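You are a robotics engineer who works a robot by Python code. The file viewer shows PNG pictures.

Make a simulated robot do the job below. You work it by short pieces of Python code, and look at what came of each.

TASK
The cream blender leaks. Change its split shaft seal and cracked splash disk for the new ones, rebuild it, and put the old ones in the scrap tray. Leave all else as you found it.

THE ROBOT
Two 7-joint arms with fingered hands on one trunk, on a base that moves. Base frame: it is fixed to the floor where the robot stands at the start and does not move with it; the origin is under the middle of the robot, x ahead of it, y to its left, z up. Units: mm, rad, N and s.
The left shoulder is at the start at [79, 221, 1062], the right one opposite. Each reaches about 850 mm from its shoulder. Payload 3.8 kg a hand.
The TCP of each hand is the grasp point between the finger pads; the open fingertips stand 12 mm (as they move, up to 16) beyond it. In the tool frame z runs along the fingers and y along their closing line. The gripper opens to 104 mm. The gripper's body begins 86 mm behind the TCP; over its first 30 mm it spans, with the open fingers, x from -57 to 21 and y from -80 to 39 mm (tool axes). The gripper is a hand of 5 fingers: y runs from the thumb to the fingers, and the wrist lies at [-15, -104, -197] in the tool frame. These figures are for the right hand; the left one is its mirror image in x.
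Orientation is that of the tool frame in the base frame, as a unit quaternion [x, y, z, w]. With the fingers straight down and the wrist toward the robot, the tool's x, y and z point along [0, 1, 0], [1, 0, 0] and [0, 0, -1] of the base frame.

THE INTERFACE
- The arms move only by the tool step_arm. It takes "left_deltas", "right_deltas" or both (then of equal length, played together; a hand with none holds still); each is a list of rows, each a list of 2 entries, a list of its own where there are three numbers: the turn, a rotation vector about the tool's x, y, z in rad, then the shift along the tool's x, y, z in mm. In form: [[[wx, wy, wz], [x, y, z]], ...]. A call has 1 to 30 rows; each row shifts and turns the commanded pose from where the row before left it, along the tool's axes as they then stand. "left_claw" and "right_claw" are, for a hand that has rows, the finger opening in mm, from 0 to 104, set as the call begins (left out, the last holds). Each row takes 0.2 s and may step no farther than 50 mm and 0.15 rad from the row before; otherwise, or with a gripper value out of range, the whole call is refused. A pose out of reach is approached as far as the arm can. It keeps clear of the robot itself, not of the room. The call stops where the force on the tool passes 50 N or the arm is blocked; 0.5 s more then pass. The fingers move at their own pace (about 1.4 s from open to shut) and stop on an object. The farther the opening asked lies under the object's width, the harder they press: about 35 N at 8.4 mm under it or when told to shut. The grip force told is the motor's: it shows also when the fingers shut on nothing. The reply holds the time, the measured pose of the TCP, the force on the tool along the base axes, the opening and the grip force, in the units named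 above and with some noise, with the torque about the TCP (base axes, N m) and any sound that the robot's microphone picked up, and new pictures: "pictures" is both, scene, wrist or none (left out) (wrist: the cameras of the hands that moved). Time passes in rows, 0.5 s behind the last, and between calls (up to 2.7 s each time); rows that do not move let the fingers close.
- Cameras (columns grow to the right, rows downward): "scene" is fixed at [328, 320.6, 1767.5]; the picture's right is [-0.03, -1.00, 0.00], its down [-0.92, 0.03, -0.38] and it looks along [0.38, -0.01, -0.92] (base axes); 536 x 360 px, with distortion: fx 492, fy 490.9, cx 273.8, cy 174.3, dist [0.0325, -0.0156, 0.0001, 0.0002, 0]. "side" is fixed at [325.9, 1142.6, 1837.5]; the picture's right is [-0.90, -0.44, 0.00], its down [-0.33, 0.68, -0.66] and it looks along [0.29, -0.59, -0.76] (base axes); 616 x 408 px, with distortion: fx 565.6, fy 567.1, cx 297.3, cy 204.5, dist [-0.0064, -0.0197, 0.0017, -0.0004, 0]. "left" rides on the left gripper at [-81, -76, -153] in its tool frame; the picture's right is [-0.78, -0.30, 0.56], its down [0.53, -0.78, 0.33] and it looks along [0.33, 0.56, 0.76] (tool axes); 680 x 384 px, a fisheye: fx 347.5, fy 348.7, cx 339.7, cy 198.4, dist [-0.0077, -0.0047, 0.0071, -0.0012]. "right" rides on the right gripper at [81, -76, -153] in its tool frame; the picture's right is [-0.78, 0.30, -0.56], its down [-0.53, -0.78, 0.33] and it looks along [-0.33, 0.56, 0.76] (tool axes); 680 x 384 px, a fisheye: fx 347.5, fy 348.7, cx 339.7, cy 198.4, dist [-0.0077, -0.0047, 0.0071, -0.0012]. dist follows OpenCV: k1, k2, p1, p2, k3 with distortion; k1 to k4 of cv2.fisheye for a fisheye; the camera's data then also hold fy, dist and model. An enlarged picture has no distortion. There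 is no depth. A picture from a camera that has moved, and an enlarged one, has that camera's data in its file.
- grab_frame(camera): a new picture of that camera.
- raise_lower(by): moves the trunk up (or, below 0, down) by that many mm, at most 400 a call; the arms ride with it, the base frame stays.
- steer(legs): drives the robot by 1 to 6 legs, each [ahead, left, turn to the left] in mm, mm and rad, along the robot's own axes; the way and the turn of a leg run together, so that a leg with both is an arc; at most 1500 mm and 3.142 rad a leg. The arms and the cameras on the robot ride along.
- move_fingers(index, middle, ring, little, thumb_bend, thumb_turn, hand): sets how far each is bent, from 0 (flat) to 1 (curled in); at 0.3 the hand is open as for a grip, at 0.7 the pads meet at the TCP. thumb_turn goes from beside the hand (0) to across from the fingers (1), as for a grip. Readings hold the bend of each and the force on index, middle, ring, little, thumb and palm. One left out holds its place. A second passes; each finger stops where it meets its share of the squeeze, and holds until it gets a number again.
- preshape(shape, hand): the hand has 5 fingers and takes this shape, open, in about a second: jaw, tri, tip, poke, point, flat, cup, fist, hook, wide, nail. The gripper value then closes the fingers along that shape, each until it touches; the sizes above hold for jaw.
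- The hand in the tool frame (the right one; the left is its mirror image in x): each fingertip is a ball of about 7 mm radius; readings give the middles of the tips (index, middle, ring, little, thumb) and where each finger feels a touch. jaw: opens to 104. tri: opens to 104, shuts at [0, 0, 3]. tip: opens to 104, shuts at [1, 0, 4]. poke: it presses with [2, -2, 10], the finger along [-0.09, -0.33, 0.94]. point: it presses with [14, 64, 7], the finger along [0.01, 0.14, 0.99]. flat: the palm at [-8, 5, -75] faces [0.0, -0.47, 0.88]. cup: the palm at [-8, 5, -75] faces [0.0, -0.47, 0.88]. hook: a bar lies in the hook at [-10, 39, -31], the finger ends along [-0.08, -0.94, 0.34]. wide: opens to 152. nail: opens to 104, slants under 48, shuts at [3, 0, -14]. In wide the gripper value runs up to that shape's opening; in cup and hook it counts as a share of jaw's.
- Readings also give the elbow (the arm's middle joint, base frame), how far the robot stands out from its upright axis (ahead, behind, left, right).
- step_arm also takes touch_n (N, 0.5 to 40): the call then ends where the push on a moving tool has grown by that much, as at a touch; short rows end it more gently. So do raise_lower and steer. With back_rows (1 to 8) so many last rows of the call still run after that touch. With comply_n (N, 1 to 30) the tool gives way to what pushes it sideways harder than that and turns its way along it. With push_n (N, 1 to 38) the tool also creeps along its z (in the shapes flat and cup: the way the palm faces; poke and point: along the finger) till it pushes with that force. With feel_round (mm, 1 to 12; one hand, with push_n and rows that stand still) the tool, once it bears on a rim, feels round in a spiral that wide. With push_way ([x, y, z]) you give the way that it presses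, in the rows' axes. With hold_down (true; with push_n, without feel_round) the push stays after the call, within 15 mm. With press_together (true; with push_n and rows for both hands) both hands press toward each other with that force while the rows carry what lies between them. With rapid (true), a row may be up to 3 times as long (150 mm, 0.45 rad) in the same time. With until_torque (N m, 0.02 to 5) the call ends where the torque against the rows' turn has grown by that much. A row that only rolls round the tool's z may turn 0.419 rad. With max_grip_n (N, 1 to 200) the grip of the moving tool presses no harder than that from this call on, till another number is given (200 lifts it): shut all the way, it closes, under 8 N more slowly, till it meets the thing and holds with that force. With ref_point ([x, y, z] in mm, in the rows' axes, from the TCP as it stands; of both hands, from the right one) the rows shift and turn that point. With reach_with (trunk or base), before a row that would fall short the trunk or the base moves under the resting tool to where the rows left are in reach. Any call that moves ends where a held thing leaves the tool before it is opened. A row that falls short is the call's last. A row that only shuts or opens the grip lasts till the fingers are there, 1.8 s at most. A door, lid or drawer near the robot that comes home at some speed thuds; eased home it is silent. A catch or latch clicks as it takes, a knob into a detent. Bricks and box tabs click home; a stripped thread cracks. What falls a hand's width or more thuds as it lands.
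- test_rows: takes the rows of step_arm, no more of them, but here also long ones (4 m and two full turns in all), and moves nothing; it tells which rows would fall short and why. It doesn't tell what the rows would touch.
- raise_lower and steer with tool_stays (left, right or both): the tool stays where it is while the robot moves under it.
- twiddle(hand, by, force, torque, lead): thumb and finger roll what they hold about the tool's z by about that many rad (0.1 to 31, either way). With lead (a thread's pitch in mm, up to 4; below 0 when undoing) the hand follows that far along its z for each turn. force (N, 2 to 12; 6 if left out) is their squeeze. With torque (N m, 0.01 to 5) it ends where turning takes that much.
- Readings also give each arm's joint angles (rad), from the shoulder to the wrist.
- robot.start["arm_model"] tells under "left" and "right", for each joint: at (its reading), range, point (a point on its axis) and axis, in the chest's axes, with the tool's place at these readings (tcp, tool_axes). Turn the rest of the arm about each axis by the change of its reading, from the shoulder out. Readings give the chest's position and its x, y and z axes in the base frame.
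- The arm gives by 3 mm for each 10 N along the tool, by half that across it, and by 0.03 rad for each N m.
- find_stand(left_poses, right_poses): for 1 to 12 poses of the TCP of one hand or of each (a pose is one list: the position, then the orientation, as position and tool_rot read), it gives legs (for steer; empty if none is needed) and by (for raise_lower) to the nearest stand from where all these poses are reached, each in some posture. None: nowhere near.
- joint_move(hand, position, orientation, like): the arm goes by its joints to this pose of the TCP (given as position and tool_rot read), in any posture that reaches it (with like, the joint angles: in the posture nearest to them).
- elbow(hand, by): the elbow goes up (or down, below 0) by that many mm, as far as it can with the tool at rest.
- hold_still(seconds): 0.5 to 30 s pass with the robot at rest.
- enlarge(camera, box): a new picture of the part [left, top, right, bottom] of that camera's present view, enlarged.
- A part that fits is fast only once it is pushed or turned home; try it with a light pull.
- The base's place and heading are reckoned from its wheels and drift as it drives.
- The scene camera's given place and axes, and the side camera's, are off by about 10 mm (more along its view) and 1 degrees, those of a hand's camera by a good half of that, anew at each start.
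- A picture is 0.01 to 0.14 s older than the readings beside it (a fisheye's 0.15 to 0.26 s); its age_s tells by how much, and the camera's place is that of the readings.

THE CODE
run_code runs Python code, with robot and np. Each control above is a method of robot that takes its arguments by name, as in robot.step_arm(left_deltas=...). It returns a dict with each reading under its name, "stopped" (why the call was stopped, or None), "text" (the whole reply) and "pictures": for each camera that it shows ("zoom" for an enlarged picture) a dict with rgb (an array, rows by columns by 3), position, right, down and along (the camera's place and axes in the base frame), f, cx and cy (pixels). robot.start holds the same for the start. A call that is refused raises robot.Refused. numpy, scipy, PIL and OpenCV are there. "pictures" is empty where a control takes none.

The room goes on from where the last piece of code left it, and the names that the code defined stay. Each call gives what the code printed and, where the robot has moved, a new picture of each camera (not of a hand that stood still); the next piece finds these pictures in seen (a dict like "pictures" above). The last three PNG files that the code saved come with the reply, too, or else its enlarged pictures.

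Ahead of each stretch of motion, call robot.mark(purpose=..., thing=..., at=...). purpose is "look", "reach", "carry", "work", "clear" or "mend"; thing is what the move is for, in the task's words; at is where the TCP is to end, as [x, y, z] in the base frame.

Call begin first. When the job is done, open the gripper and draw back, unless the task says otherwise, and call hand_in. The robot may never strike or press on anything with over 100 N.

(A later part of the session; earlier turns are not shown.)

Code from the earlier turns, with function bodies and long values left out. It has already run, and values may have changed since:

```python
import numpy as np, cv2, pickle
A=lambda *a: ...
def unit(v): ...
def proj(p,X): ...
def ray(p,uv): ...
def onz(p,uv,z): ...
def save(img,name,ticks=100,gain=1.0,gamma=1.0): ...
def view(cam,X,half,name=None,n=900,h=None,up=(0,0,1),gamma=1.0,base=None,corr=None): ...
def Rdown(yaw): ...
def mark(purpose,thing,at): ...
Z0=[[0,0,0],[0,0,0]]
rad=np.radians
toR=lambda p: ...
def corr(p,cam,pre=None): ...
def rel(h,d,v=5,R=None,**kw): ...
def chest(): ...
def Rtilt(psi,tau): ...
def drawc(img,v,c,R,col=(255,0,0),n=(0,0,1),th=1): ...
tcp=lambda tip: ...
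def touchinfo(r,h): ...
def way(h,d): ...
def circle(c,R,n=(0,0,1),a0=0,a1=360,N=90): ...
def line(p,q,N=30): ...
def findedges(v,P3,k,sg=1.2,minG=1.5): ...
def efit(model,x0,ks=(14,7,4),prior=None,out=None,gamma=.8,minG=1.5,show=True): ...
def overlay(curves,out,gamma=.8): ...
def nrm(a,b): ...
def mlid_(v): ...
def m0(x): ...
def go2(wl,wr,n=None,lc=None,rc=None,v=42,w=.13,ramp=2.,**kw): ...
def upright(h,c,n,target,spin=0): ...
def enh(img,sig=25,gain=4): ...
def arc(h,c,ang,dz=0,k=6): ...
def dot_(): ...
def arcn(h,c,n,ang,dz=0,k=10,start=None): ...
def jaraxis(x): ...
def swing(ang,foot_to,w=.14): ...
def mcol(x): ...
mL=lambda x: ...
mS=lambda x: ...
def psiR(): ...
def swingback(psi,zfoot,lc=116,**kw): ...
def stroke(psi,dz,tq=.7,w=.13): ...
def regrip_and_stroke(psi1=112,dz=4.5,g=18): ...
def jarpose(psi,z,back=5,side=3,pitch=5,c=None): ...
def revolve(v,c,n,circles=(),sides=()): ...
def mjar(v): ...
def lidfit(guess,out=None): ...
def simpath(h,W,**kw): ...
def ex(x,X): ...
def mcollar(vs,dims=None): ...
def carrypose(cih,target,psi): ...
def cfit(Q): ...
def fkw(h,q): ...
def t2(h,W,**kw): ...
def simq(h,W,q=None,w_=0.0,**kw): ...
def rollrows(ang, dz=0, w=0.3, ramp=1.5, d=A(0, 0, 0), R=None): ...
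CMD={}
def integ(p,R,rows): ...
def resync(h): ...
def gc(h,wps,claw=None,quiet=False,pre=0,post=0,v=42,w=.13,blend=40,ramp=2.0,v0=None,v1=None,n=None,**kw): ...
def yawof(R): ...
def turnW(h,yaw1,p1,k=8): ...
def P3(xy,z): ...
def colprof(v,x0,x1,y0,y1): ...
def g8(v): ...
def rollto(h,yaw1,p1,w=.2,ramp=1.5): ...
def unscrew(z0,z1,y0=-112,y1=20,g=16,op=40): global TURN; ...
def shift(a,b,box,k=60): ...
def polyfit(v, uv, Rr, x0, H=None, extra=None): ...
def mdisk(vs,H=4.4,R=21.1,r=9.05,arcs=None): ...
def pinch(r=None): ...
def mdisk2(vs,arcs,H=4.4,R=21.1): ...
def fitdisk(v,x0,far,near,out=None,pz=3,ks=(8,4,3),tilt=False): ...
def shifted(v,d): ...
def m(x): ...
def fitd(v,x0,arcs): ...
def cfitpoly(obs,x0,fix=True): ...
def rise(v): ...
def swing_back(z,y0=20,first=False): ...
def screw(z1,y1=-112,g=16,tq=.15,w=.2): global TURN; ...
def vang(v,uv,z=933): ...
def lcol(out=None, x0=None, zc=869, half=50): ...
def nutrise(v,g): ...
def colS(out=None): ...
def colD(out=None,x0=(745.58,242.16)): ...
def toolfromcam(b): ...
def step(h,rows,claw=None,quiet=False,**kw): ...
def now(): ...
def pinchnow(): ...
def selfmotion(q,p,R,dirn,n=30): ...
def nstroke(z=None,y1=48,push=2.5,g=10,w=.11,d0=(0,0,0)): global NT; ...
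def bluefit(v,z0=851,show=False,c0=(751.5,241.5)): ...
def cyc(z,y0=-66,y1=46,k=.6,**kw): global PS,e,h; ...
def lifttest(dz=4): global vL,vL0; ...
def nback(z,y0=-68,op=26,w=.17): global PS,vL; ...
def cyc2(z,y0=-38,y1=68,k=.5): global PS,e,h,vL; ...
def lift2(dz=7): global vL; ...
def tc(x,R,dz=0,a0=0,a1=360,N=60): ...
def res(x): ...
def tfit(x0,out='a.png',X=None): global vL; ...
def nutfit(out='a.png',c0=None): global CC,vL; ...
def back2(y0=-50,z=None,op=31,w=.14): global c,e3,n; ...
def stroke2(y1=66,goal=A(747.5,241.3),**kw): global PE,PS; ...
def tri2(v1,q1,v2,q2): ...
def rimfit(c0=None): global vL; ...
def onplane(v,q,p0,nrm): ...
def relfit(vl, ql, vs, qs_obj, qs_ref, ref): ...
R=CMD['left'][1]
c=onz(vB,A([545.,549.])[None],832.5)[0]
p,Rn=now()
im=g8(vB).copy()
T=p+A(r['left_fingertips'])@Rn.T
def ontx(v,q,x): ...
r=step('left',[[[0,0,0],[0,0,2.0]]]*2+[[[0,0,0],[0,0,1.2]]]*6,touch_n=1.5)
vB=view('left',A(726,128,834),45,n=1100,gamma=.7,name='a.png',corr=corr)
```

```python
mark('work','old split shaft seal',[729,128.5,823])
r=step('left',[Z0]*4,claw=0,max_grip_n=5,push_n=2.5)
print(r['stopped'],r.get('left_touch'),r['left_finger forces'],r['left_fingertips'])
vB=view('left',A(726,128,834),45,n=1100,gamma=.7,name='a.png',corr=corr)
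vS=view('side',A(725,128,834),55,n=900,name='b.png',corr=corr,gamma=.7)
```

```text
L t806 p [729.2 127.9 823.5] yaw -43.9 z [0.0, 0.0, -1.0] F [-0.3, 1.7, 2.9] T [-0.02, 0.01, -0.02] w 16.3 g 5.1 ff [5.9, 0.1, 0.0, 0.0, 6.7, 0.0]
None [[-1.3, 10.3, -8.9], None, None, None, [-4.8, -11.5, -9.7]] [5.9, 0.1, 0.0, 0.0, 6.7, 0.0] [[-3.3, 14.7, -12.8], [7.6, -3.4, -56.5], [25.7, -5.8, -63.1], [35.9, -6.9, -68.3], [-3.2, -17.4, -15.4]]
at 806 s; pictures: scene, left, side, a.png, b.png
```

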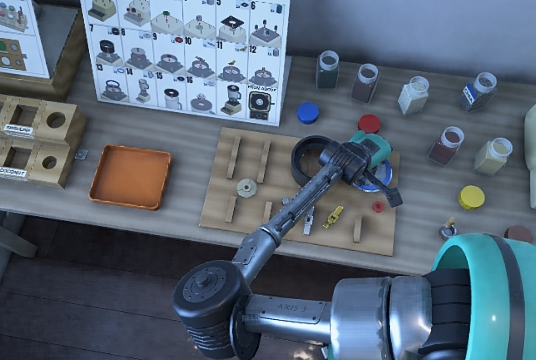

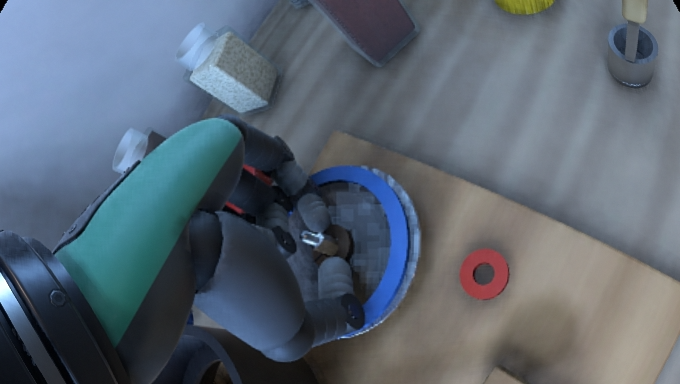

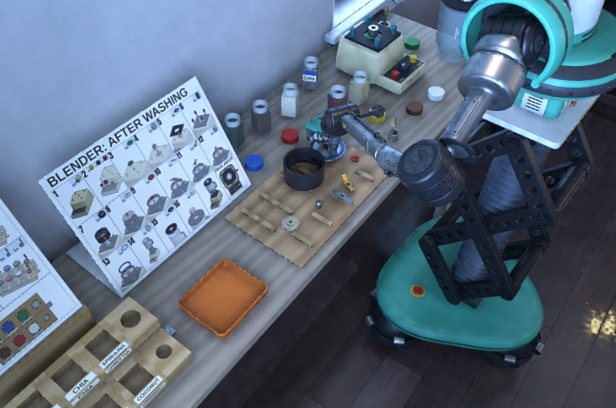

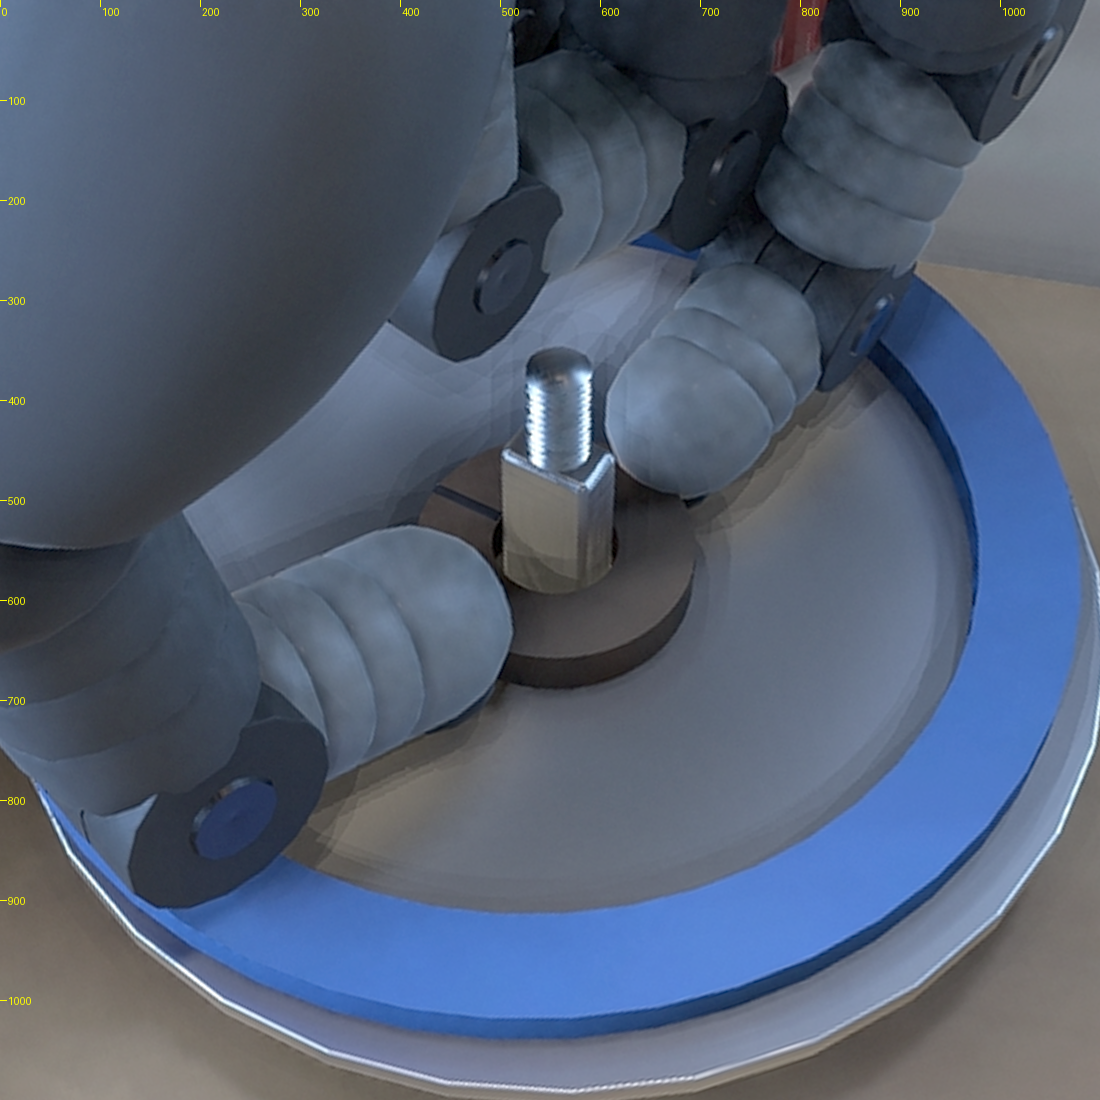

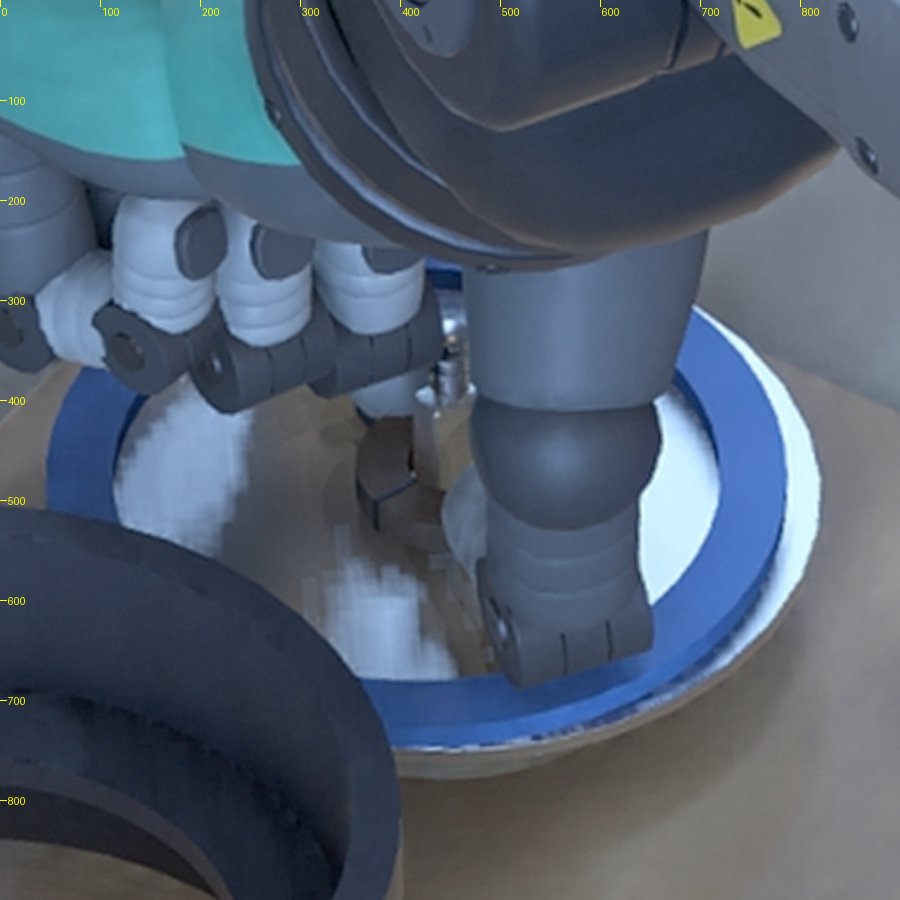

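```python
mark('carry','old split shaft seal',[729,128.5,856])
r=step('left',[[[0,0,0],[0,0,-d]] for d in (1.5,2.5,3,2)]+[Z0])
print(r['stopped'],r.get('left_touch'),r['left_finger forces'],r['left_fingertips'])
vB=view('left',A(726,128,838),45,n=1100,gamma=.7,name='a.png',corr=corr)
vS=view('side',A(725,128,838),55,n=900,name='b.png',corr=corr,gamma=.7)
```

```text
L t808 p [727.1 129.4 831.5] yaw -43.9 z [0.0, 0.0, -1.0] F [0.2, 0.0, -0.5] T [-0.04, -0.02, 0.0] w 15.6 g 4.7 ff [4.8, 0.1, 0.0, 0.1, 5.1, 0.0]
None [[-0.9, 10.1, -8.1], None, None, None, [-4.9, -11.7, -7.5]] [4.8, 0.1, 0.0, 0.1, 5.1, 0.0] [[-3.3, 14.7, -12.8], [7.6, -3.4, -56.5], [25.2, -6.0, -64.5], [36.8, -5.6, -69.3], [-3.2, -17.4, -15.4]]
at 808 s; pictures: scene, left, side, a.png, b.png
```

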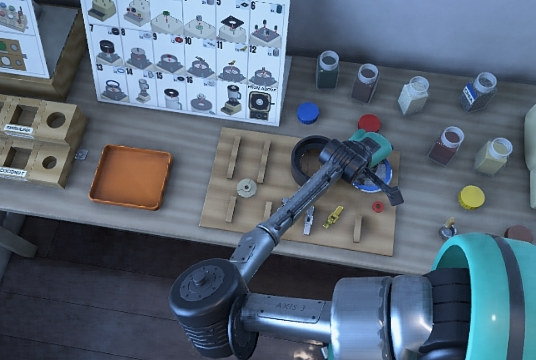

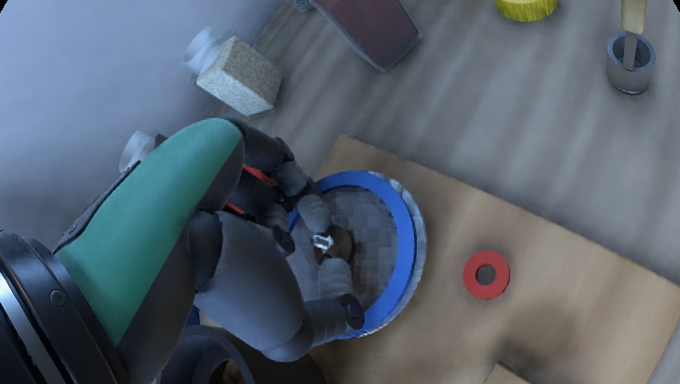

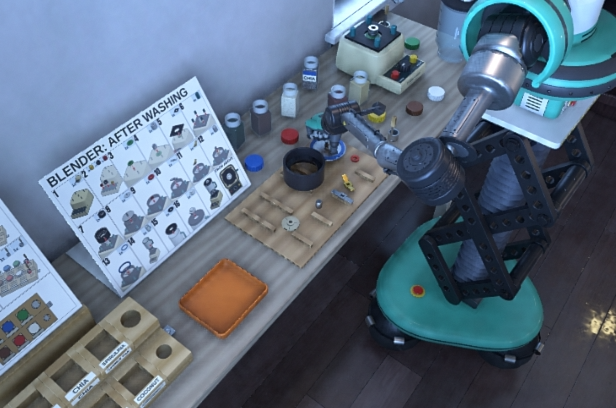

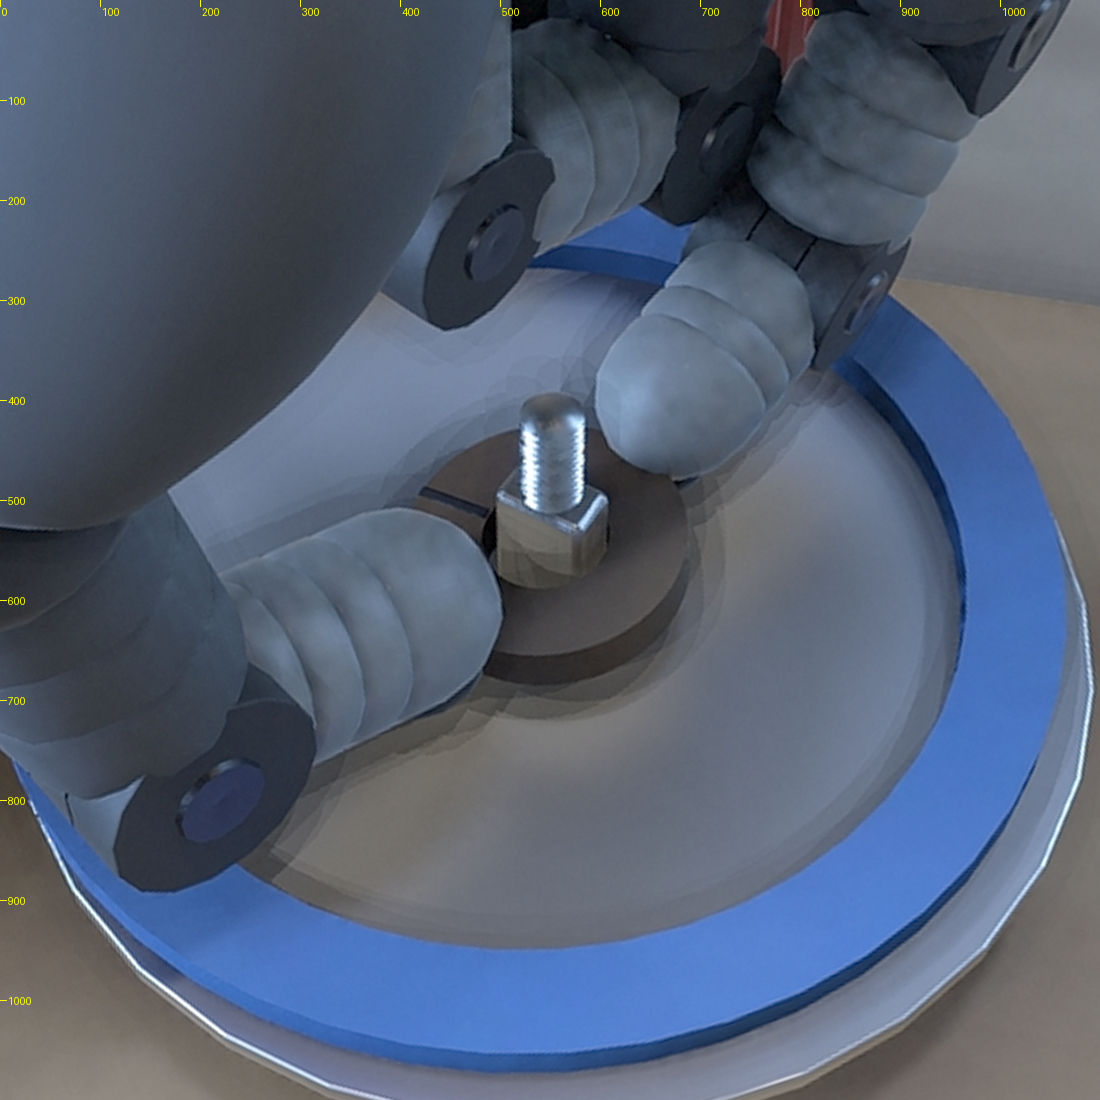

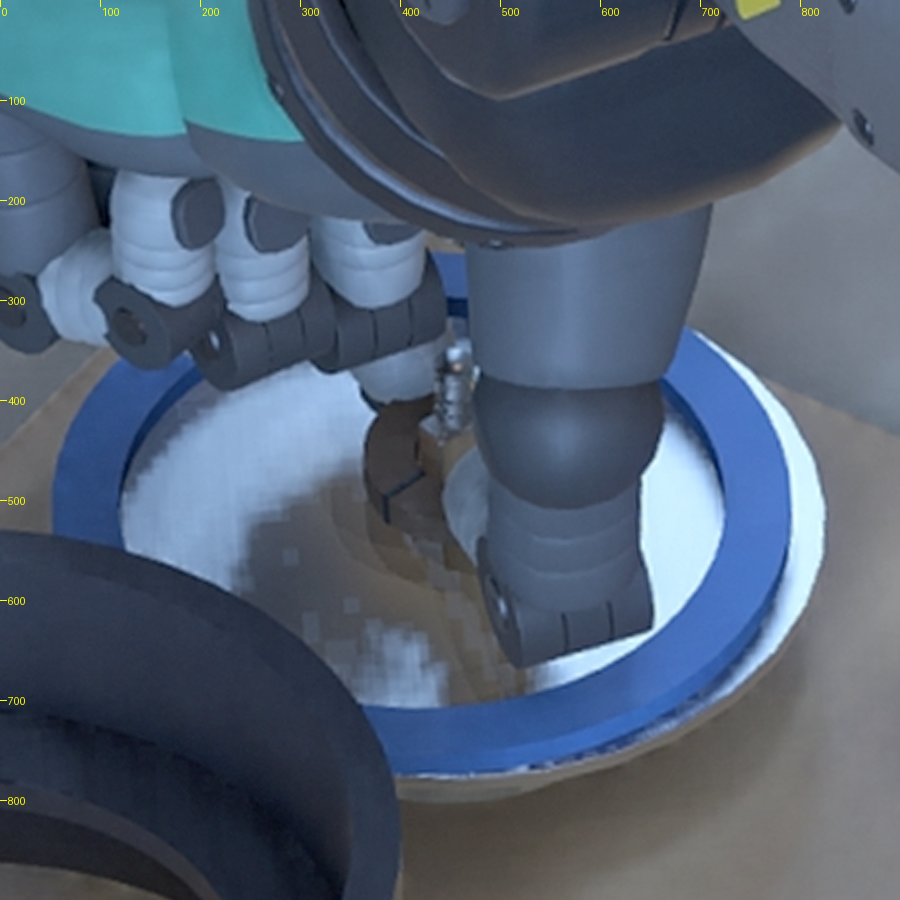

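```python
r=step('left',[[[0,0,0],[0,0,-d]] for d in (2,3,4,5,5,4,3,1.5)]+[Z0])
print(r['stopped'],r.get('left_touch'),r['left_finger forces'],r['left_fingertips'])
vB=view('left',A(726,128,850),55,n=1100,gamma=.7,name='a.png',corr=corr)
vC=view('scene',A(690,250,807),330,n=1300,corr=corr)
im=g8(vC).copy()
for x in range(550,900,50):
    for y in range(-100,750,50):
        q=proj(vC,A(x,y,807.5)); 
        if 0<q[0]<1300 and 0<q[1]<1300:
            cv2.circle(im,(int(q[0]),int(q[1])),2,(255,255,0),-1)
            if x%100==0 and y%100==0: cv2.putText(im,f'{x},{y}',(int(q[0])+3,int(q[1])-3),0,.4,(255,255,0),1)
save(im,'b.png')
```

```text
L t810 p [728.3 128.8 859.9] yaw -43.9 z [0.0, 0.0, -1.0] F [0.2, -1.3, 0.5] T [-0.01, -0.03, -0.04] w 15.6 g 4.8 ff [4.7, 0.1, 0.1, 0.1, 5.1, 0.0]
None [[-0.6, 10.0, -7.7], None, None, None, [-5.0, -12.3, -8.1]] [4.7, 0.1, 0.1, 0.1, 5.1, 0.0] [[-3.3, 14.7, -12.8], [7.6, -3.4, -56.5], [25.2, -6.0, -64.5], [36.8, -5.6, -69.3], [-3.2, -17.4, -15.4]]
at 810 s; pictures: scene, left, side, a.png, b.png
```

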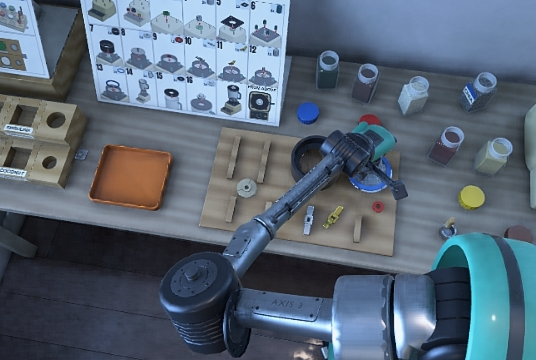

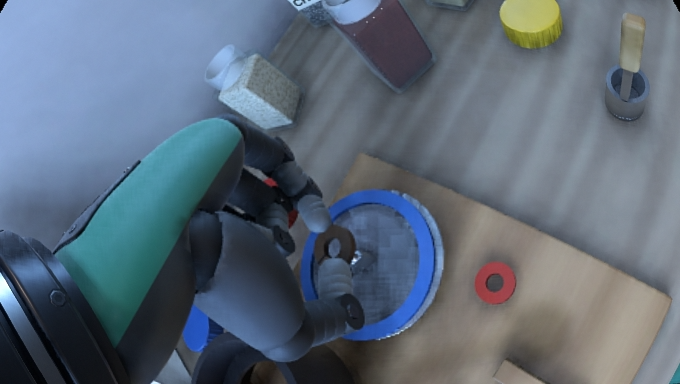

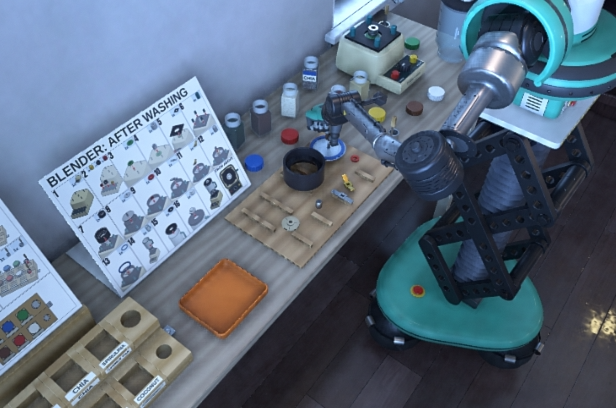

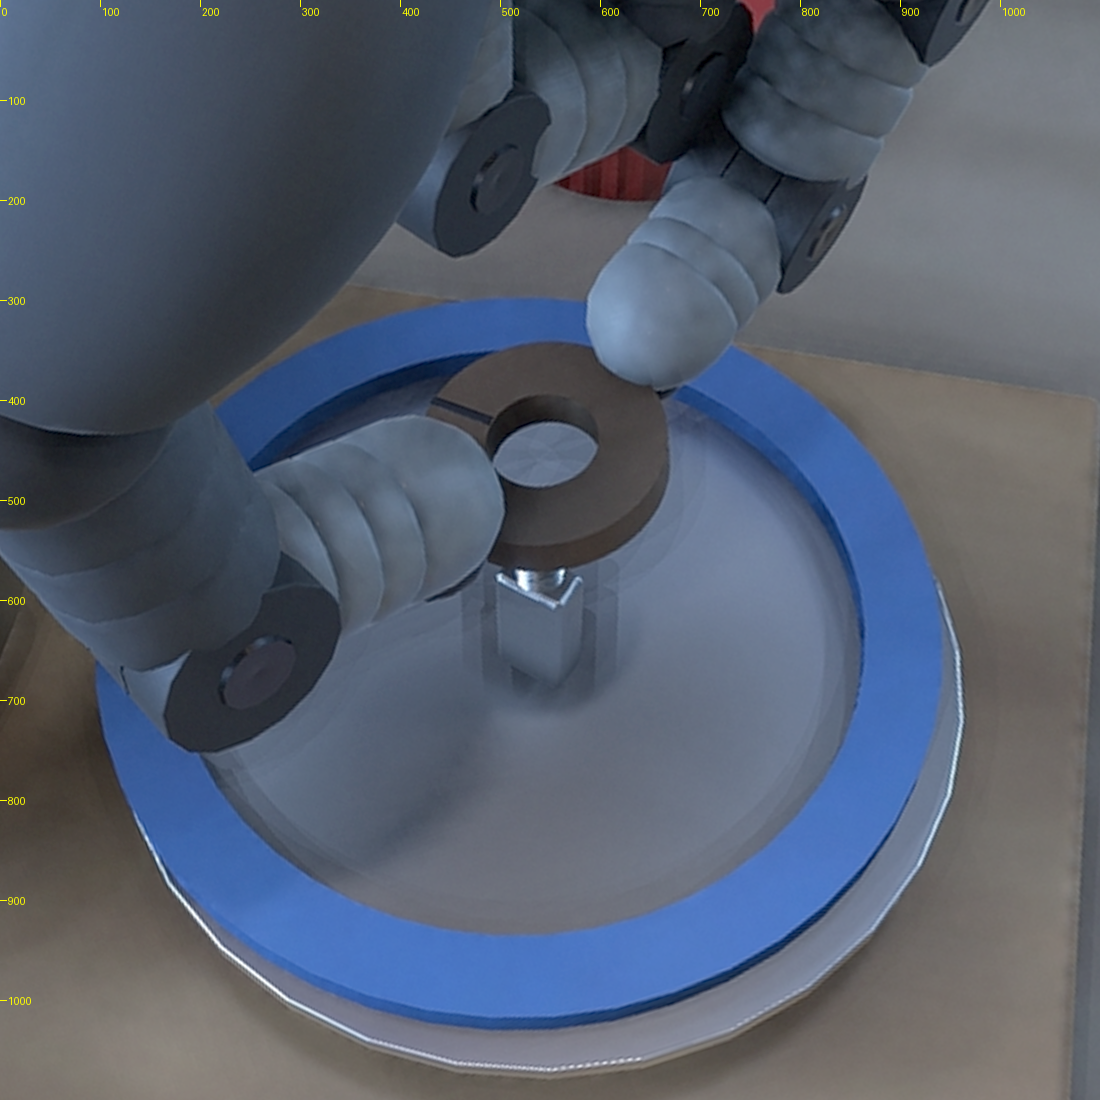

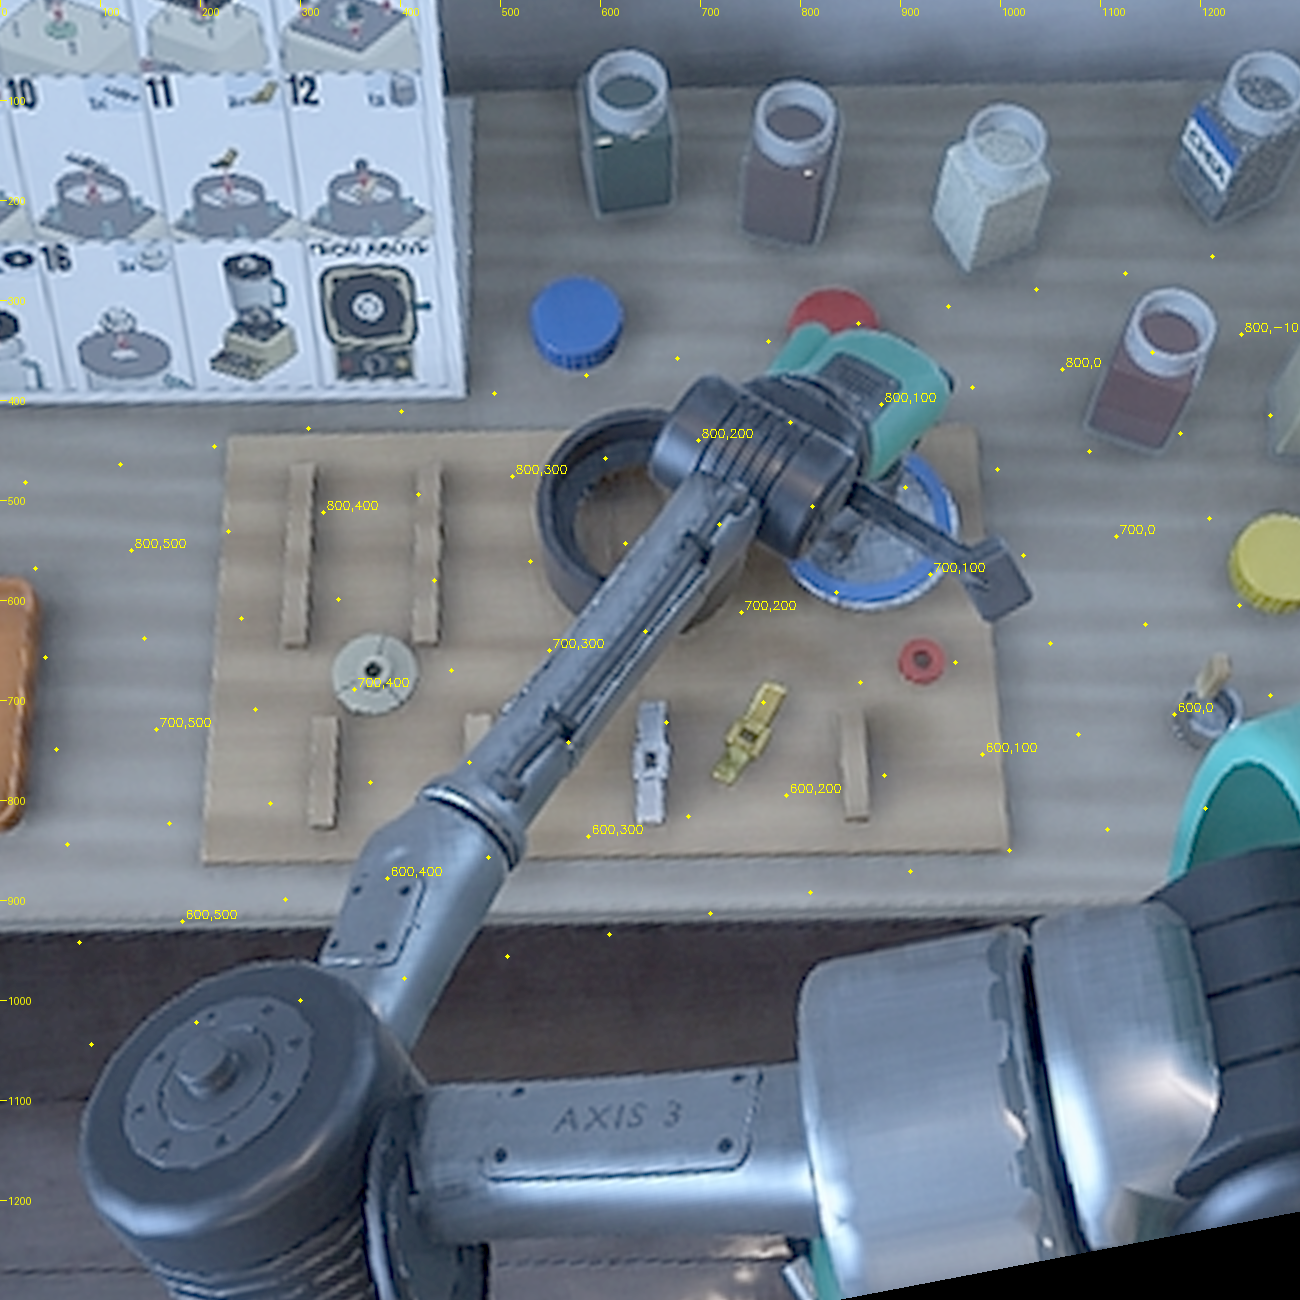

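```python
R=CMD['left'][1]
W=[(A(682,52,856),R),(A(668,30,812),R)]
print(t2('left',W+[(A(668,30,790),R)]))
```

```text
(6, 'every row is in reach')
at 810 s; pictures: scene, side
```

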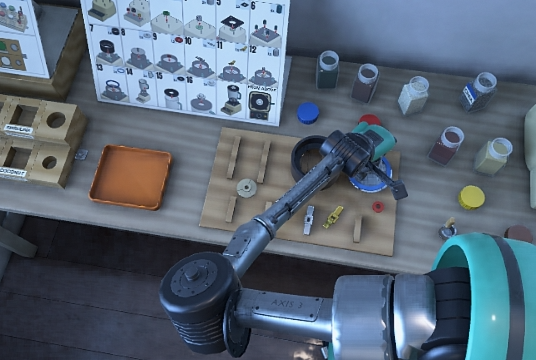

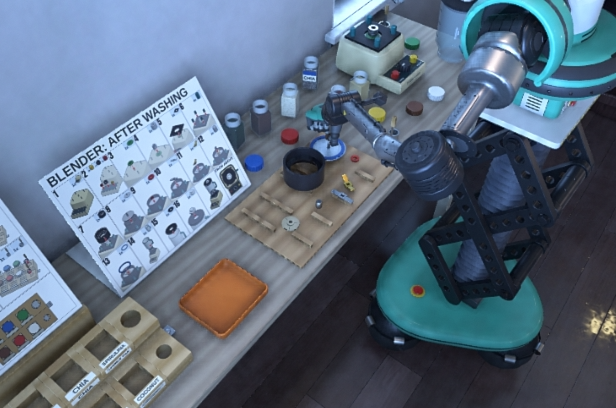

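```python
mark('carry','old split shaft seal',[668,30,800])
r=gc('left',[(A(678,46,856),R),(A(668,30,810),R)],v=17,blend=30,post=0)
print(r['stopped'],r.get('left_touch'),r['left_finger forces'])
vB=view('left',A(668,30,810),70,n=1100,gamma=.7,name='a.png',corr=corr)
vC=view('scene',A(680,50,807),110,n=900,corr=corr,name='b.png')
```

```text
L t812 p [668.3  31.  808. ] yaw -43.9 z [0.0, 0.0, -1.0] F [0.6, -0.4, -0.5] T [-0.01, 0.0, -0.03] w 15.5 g 5.0 ff [4.8, 0.0, 0.0, 0.0, 4.8, 0.1]
None [[-1.1, 9.8, -7.9], None, None, None, [-4.1, -12.0, -7.9]] [4.8, 0.0, 0.0, 0.0, 4.8, 0.1]
at 812 s; pictures: scene, left, side, a.png, b.png
```

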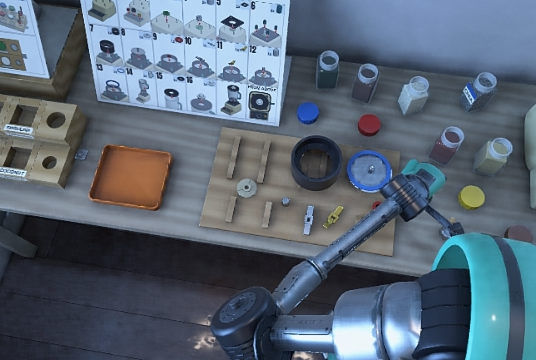

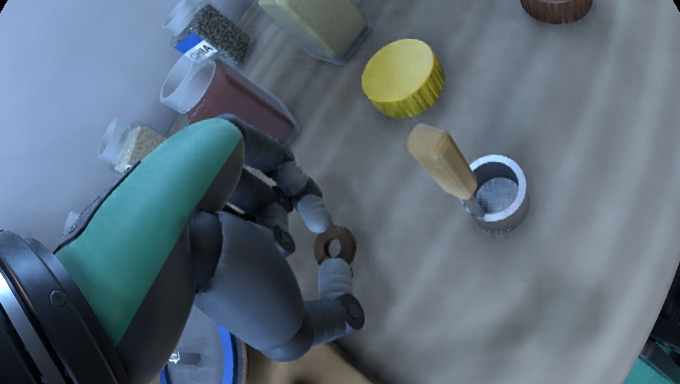

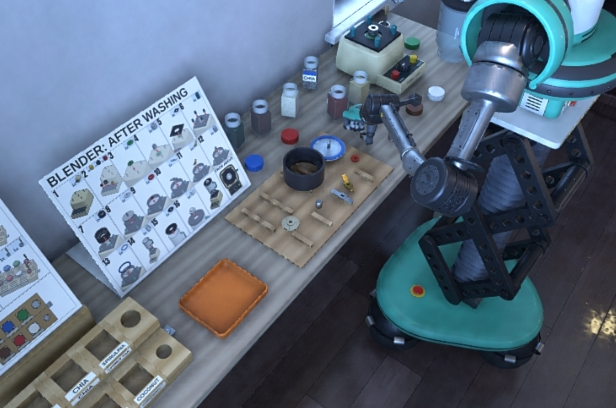

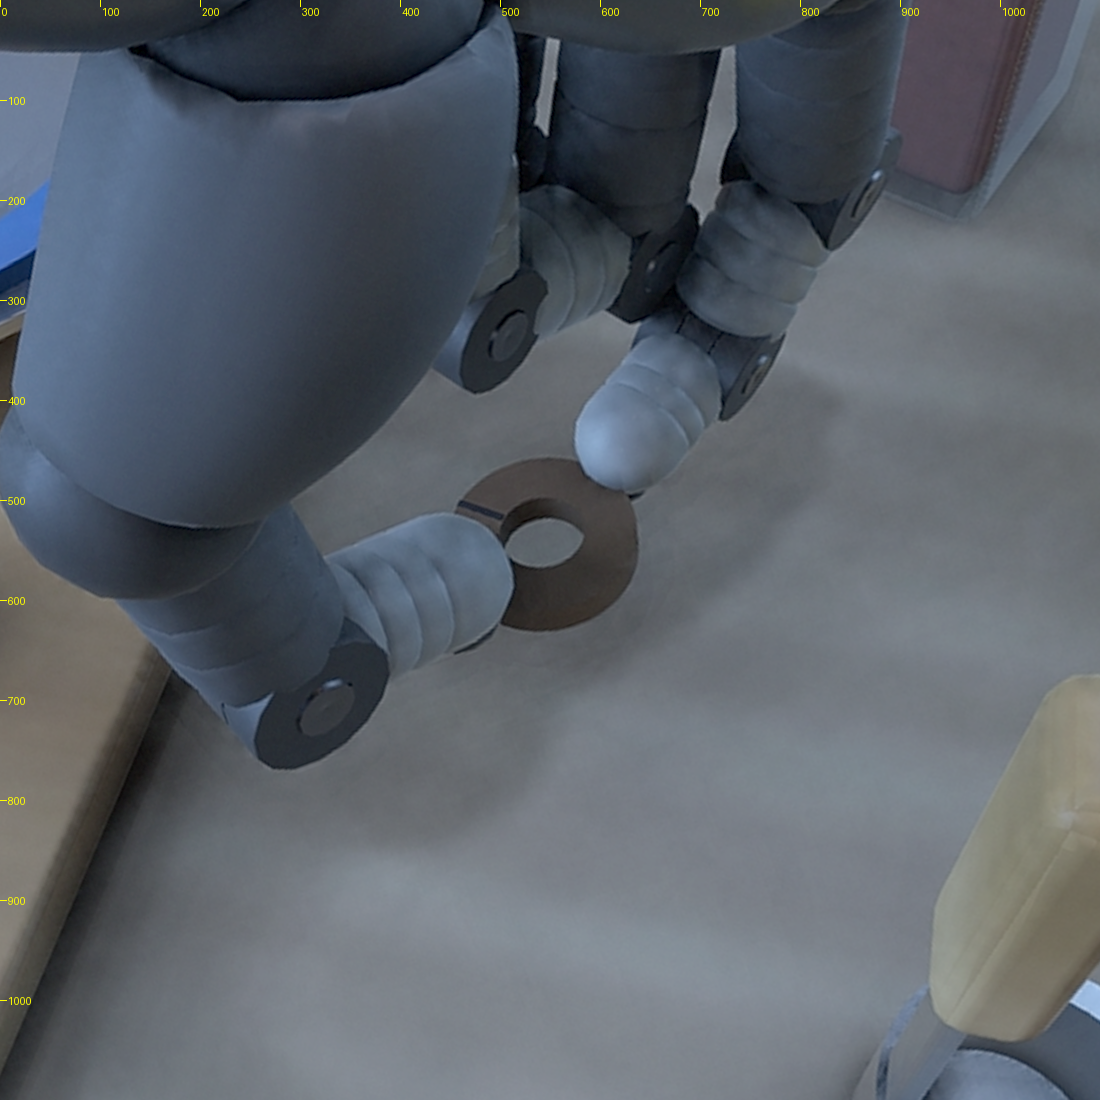

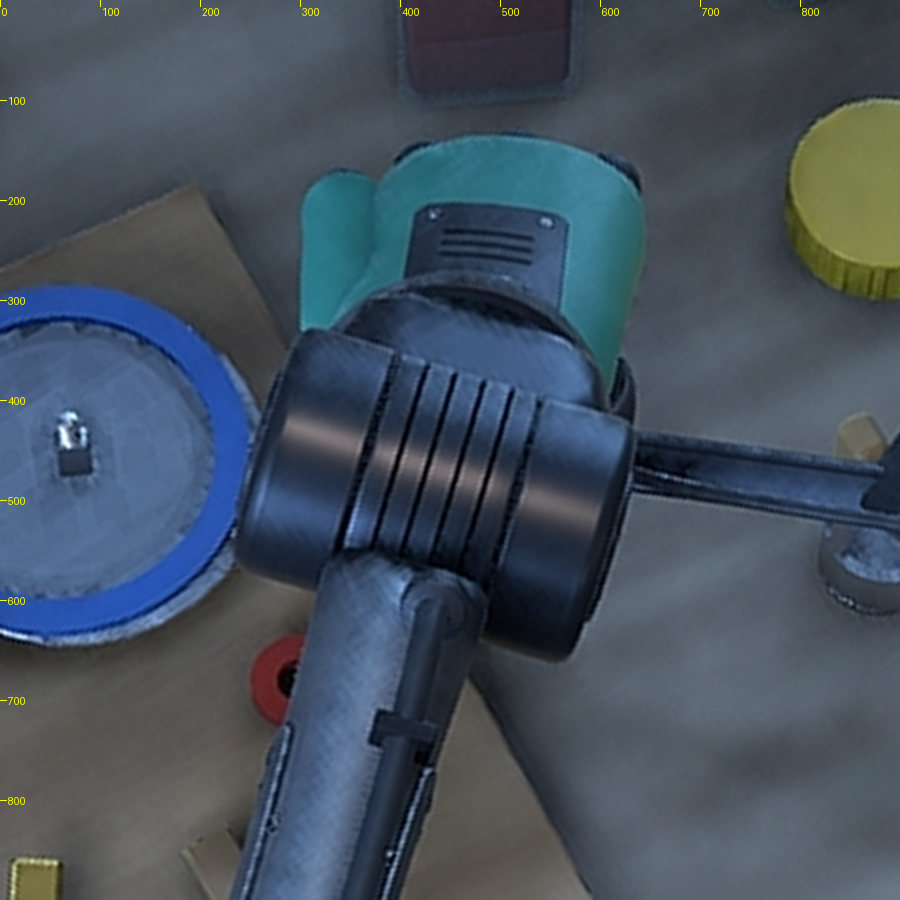

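```python
r=step('left',[[[0,0,0],[0,0,2.5]]]*2+[[[0,0,0],[0,0,1.5]]]*10,touch_n=1.5)
print(r['stopped'],r.get('left_touch'),r['left_finger forces'])
vB=view('left',A(668,30,802),50,n=800,gamma=.7,name='a.png',corr=corr)
vC=view('scene',A(725,128,832),56,n=1000,corr=corr,name='b.png',gamma=.8)
vS=view('side',A(725,128,832),56,n=1000,corr=corr,name='c.png',gamma=.8)
```

```text
L t815 p [667.1  31.1 794.8] yaw -43.9 z [0.0, 0.0, -1.0] F [0.4, 0.3, 1.4] T [0.01, 0.03, -0.04] w 15.6 g 5.3 ff [5.1, 0.0, 0.0, 0.0, 6.0, 0.0]
   stopped: stopped in row 10 (left hand): the force on the tool changed by as much as was asked; the commanded pose now lies on the row's line, as far along as the tool got []
stopped in row 10 (left hand): the force on the tool changed by as much as was asked; the commanded pose now lies on the row's line, as far along as the tool got [[-1.2, 9.8, -8.0], None, None, None, [-4.2, -11.0, -7.6]] [5.1, 0.0, 0.0, 0.0, 6.0, 0.0]
at 815 s; pictures: scene, left, side, a.png, b.png, c.png
```

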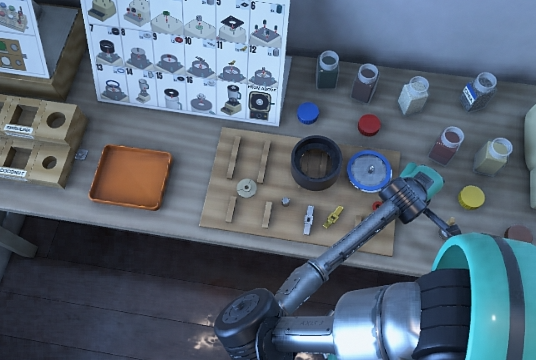

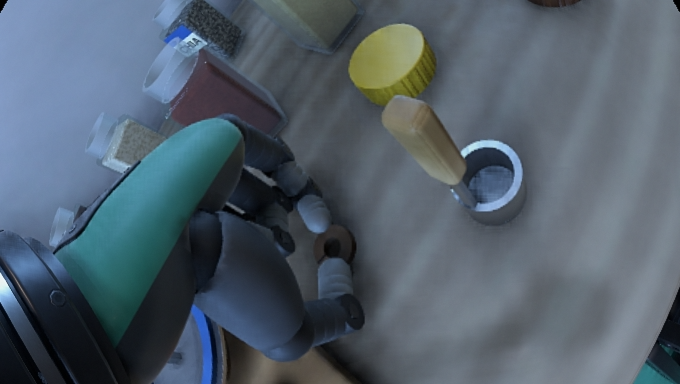

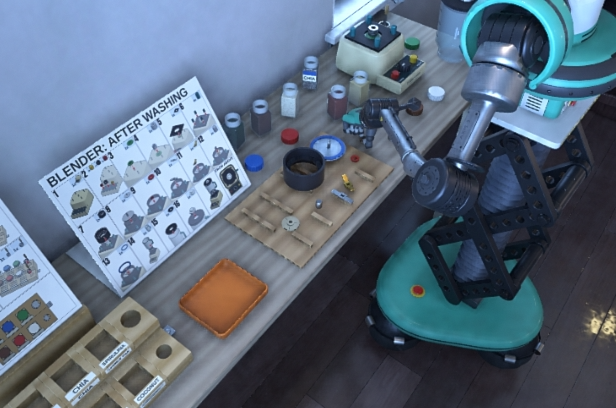

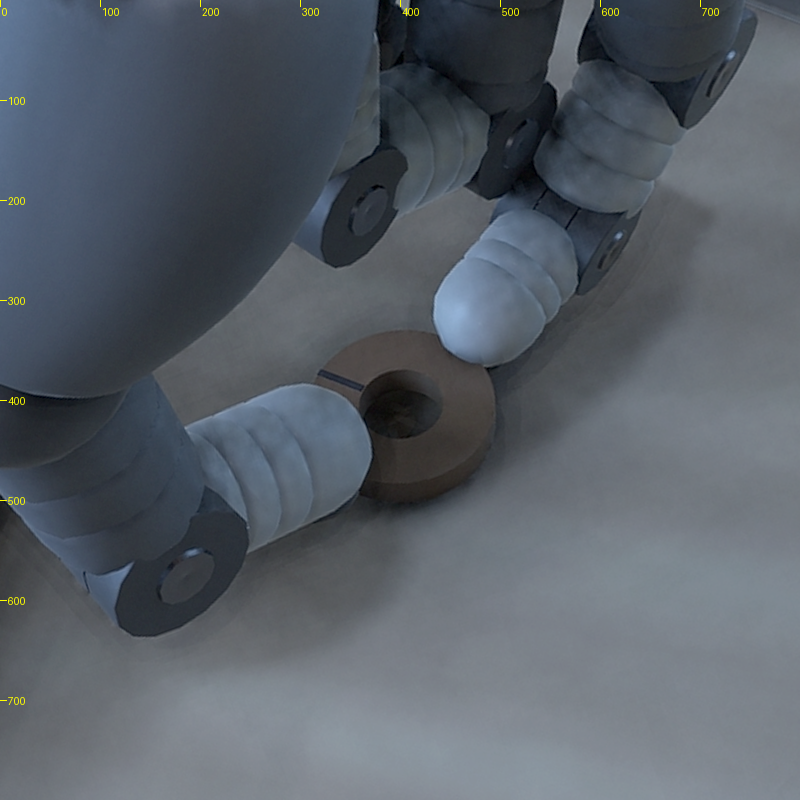

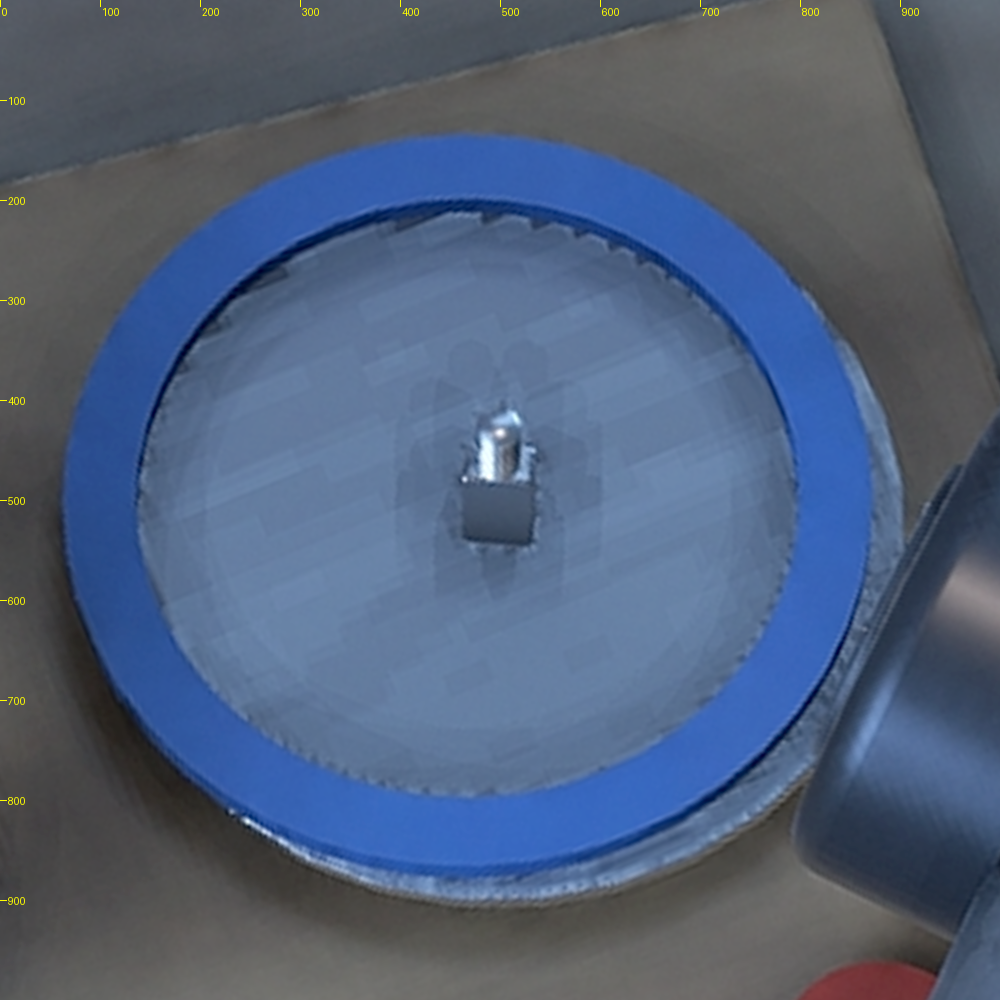

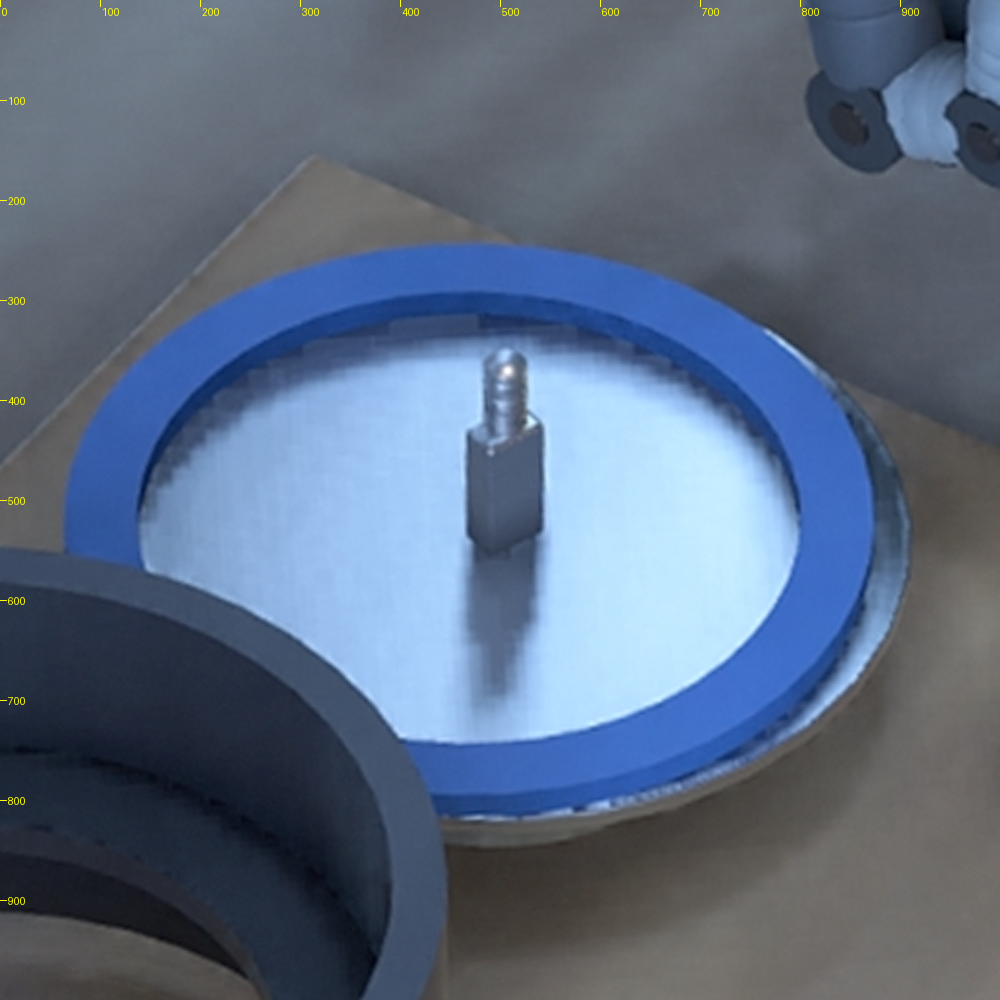

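```python
a,b=onz(vC,A([[463.,540.],[532.,546.]]),828.5); d=b-a; print('shaft face',a,b,np.degrees(np.arctan2(d[1],d[0])),np.linalg.norm(d))
a,b,c_=onz(vS,A([[468.,540.],[492.,556.],[542.,531.]]),828.5); d=c_-b; print(np.degrees(np.arctan2(d[1],d[0])),np.linalg.norm(d)); d=a-b; print(np.degrees(np.arctan2(d[1],d[0])),np.linalg.norm(d))
OLDSEAL=dict(tcp=now()[0].copy(),yaw=-43.9,cmd=CMD['left'][0].copy()); print(OLDSEAL)
R0=CMD['left'][1]; R1=Rdown(rad(-110))
W=[(A(667,33,822),R0),(A(660,95,832),Rdown(rad(-100))),(A(658.1,113.9,816),R1)]
print(t2('left',W+[(A(658.1,113.9,800),R1)]))
```

```text
shaft face [723.83 133.18 828.5 ] [719.68 126.6  828.5 ] -122.2140043613712 7.775187892882795
-121.8746684935547 6.954093327158572
-22.59323666640529 3.7644660050892402
{'tcp': array([668.32,  31.62, 794.66]), 'yaw': -43.9, 'cmd': array([667.1 ,  31.1 , 794.38])}
(12, 'every row is in reach')
at 815 s; pictures: scene, side
```

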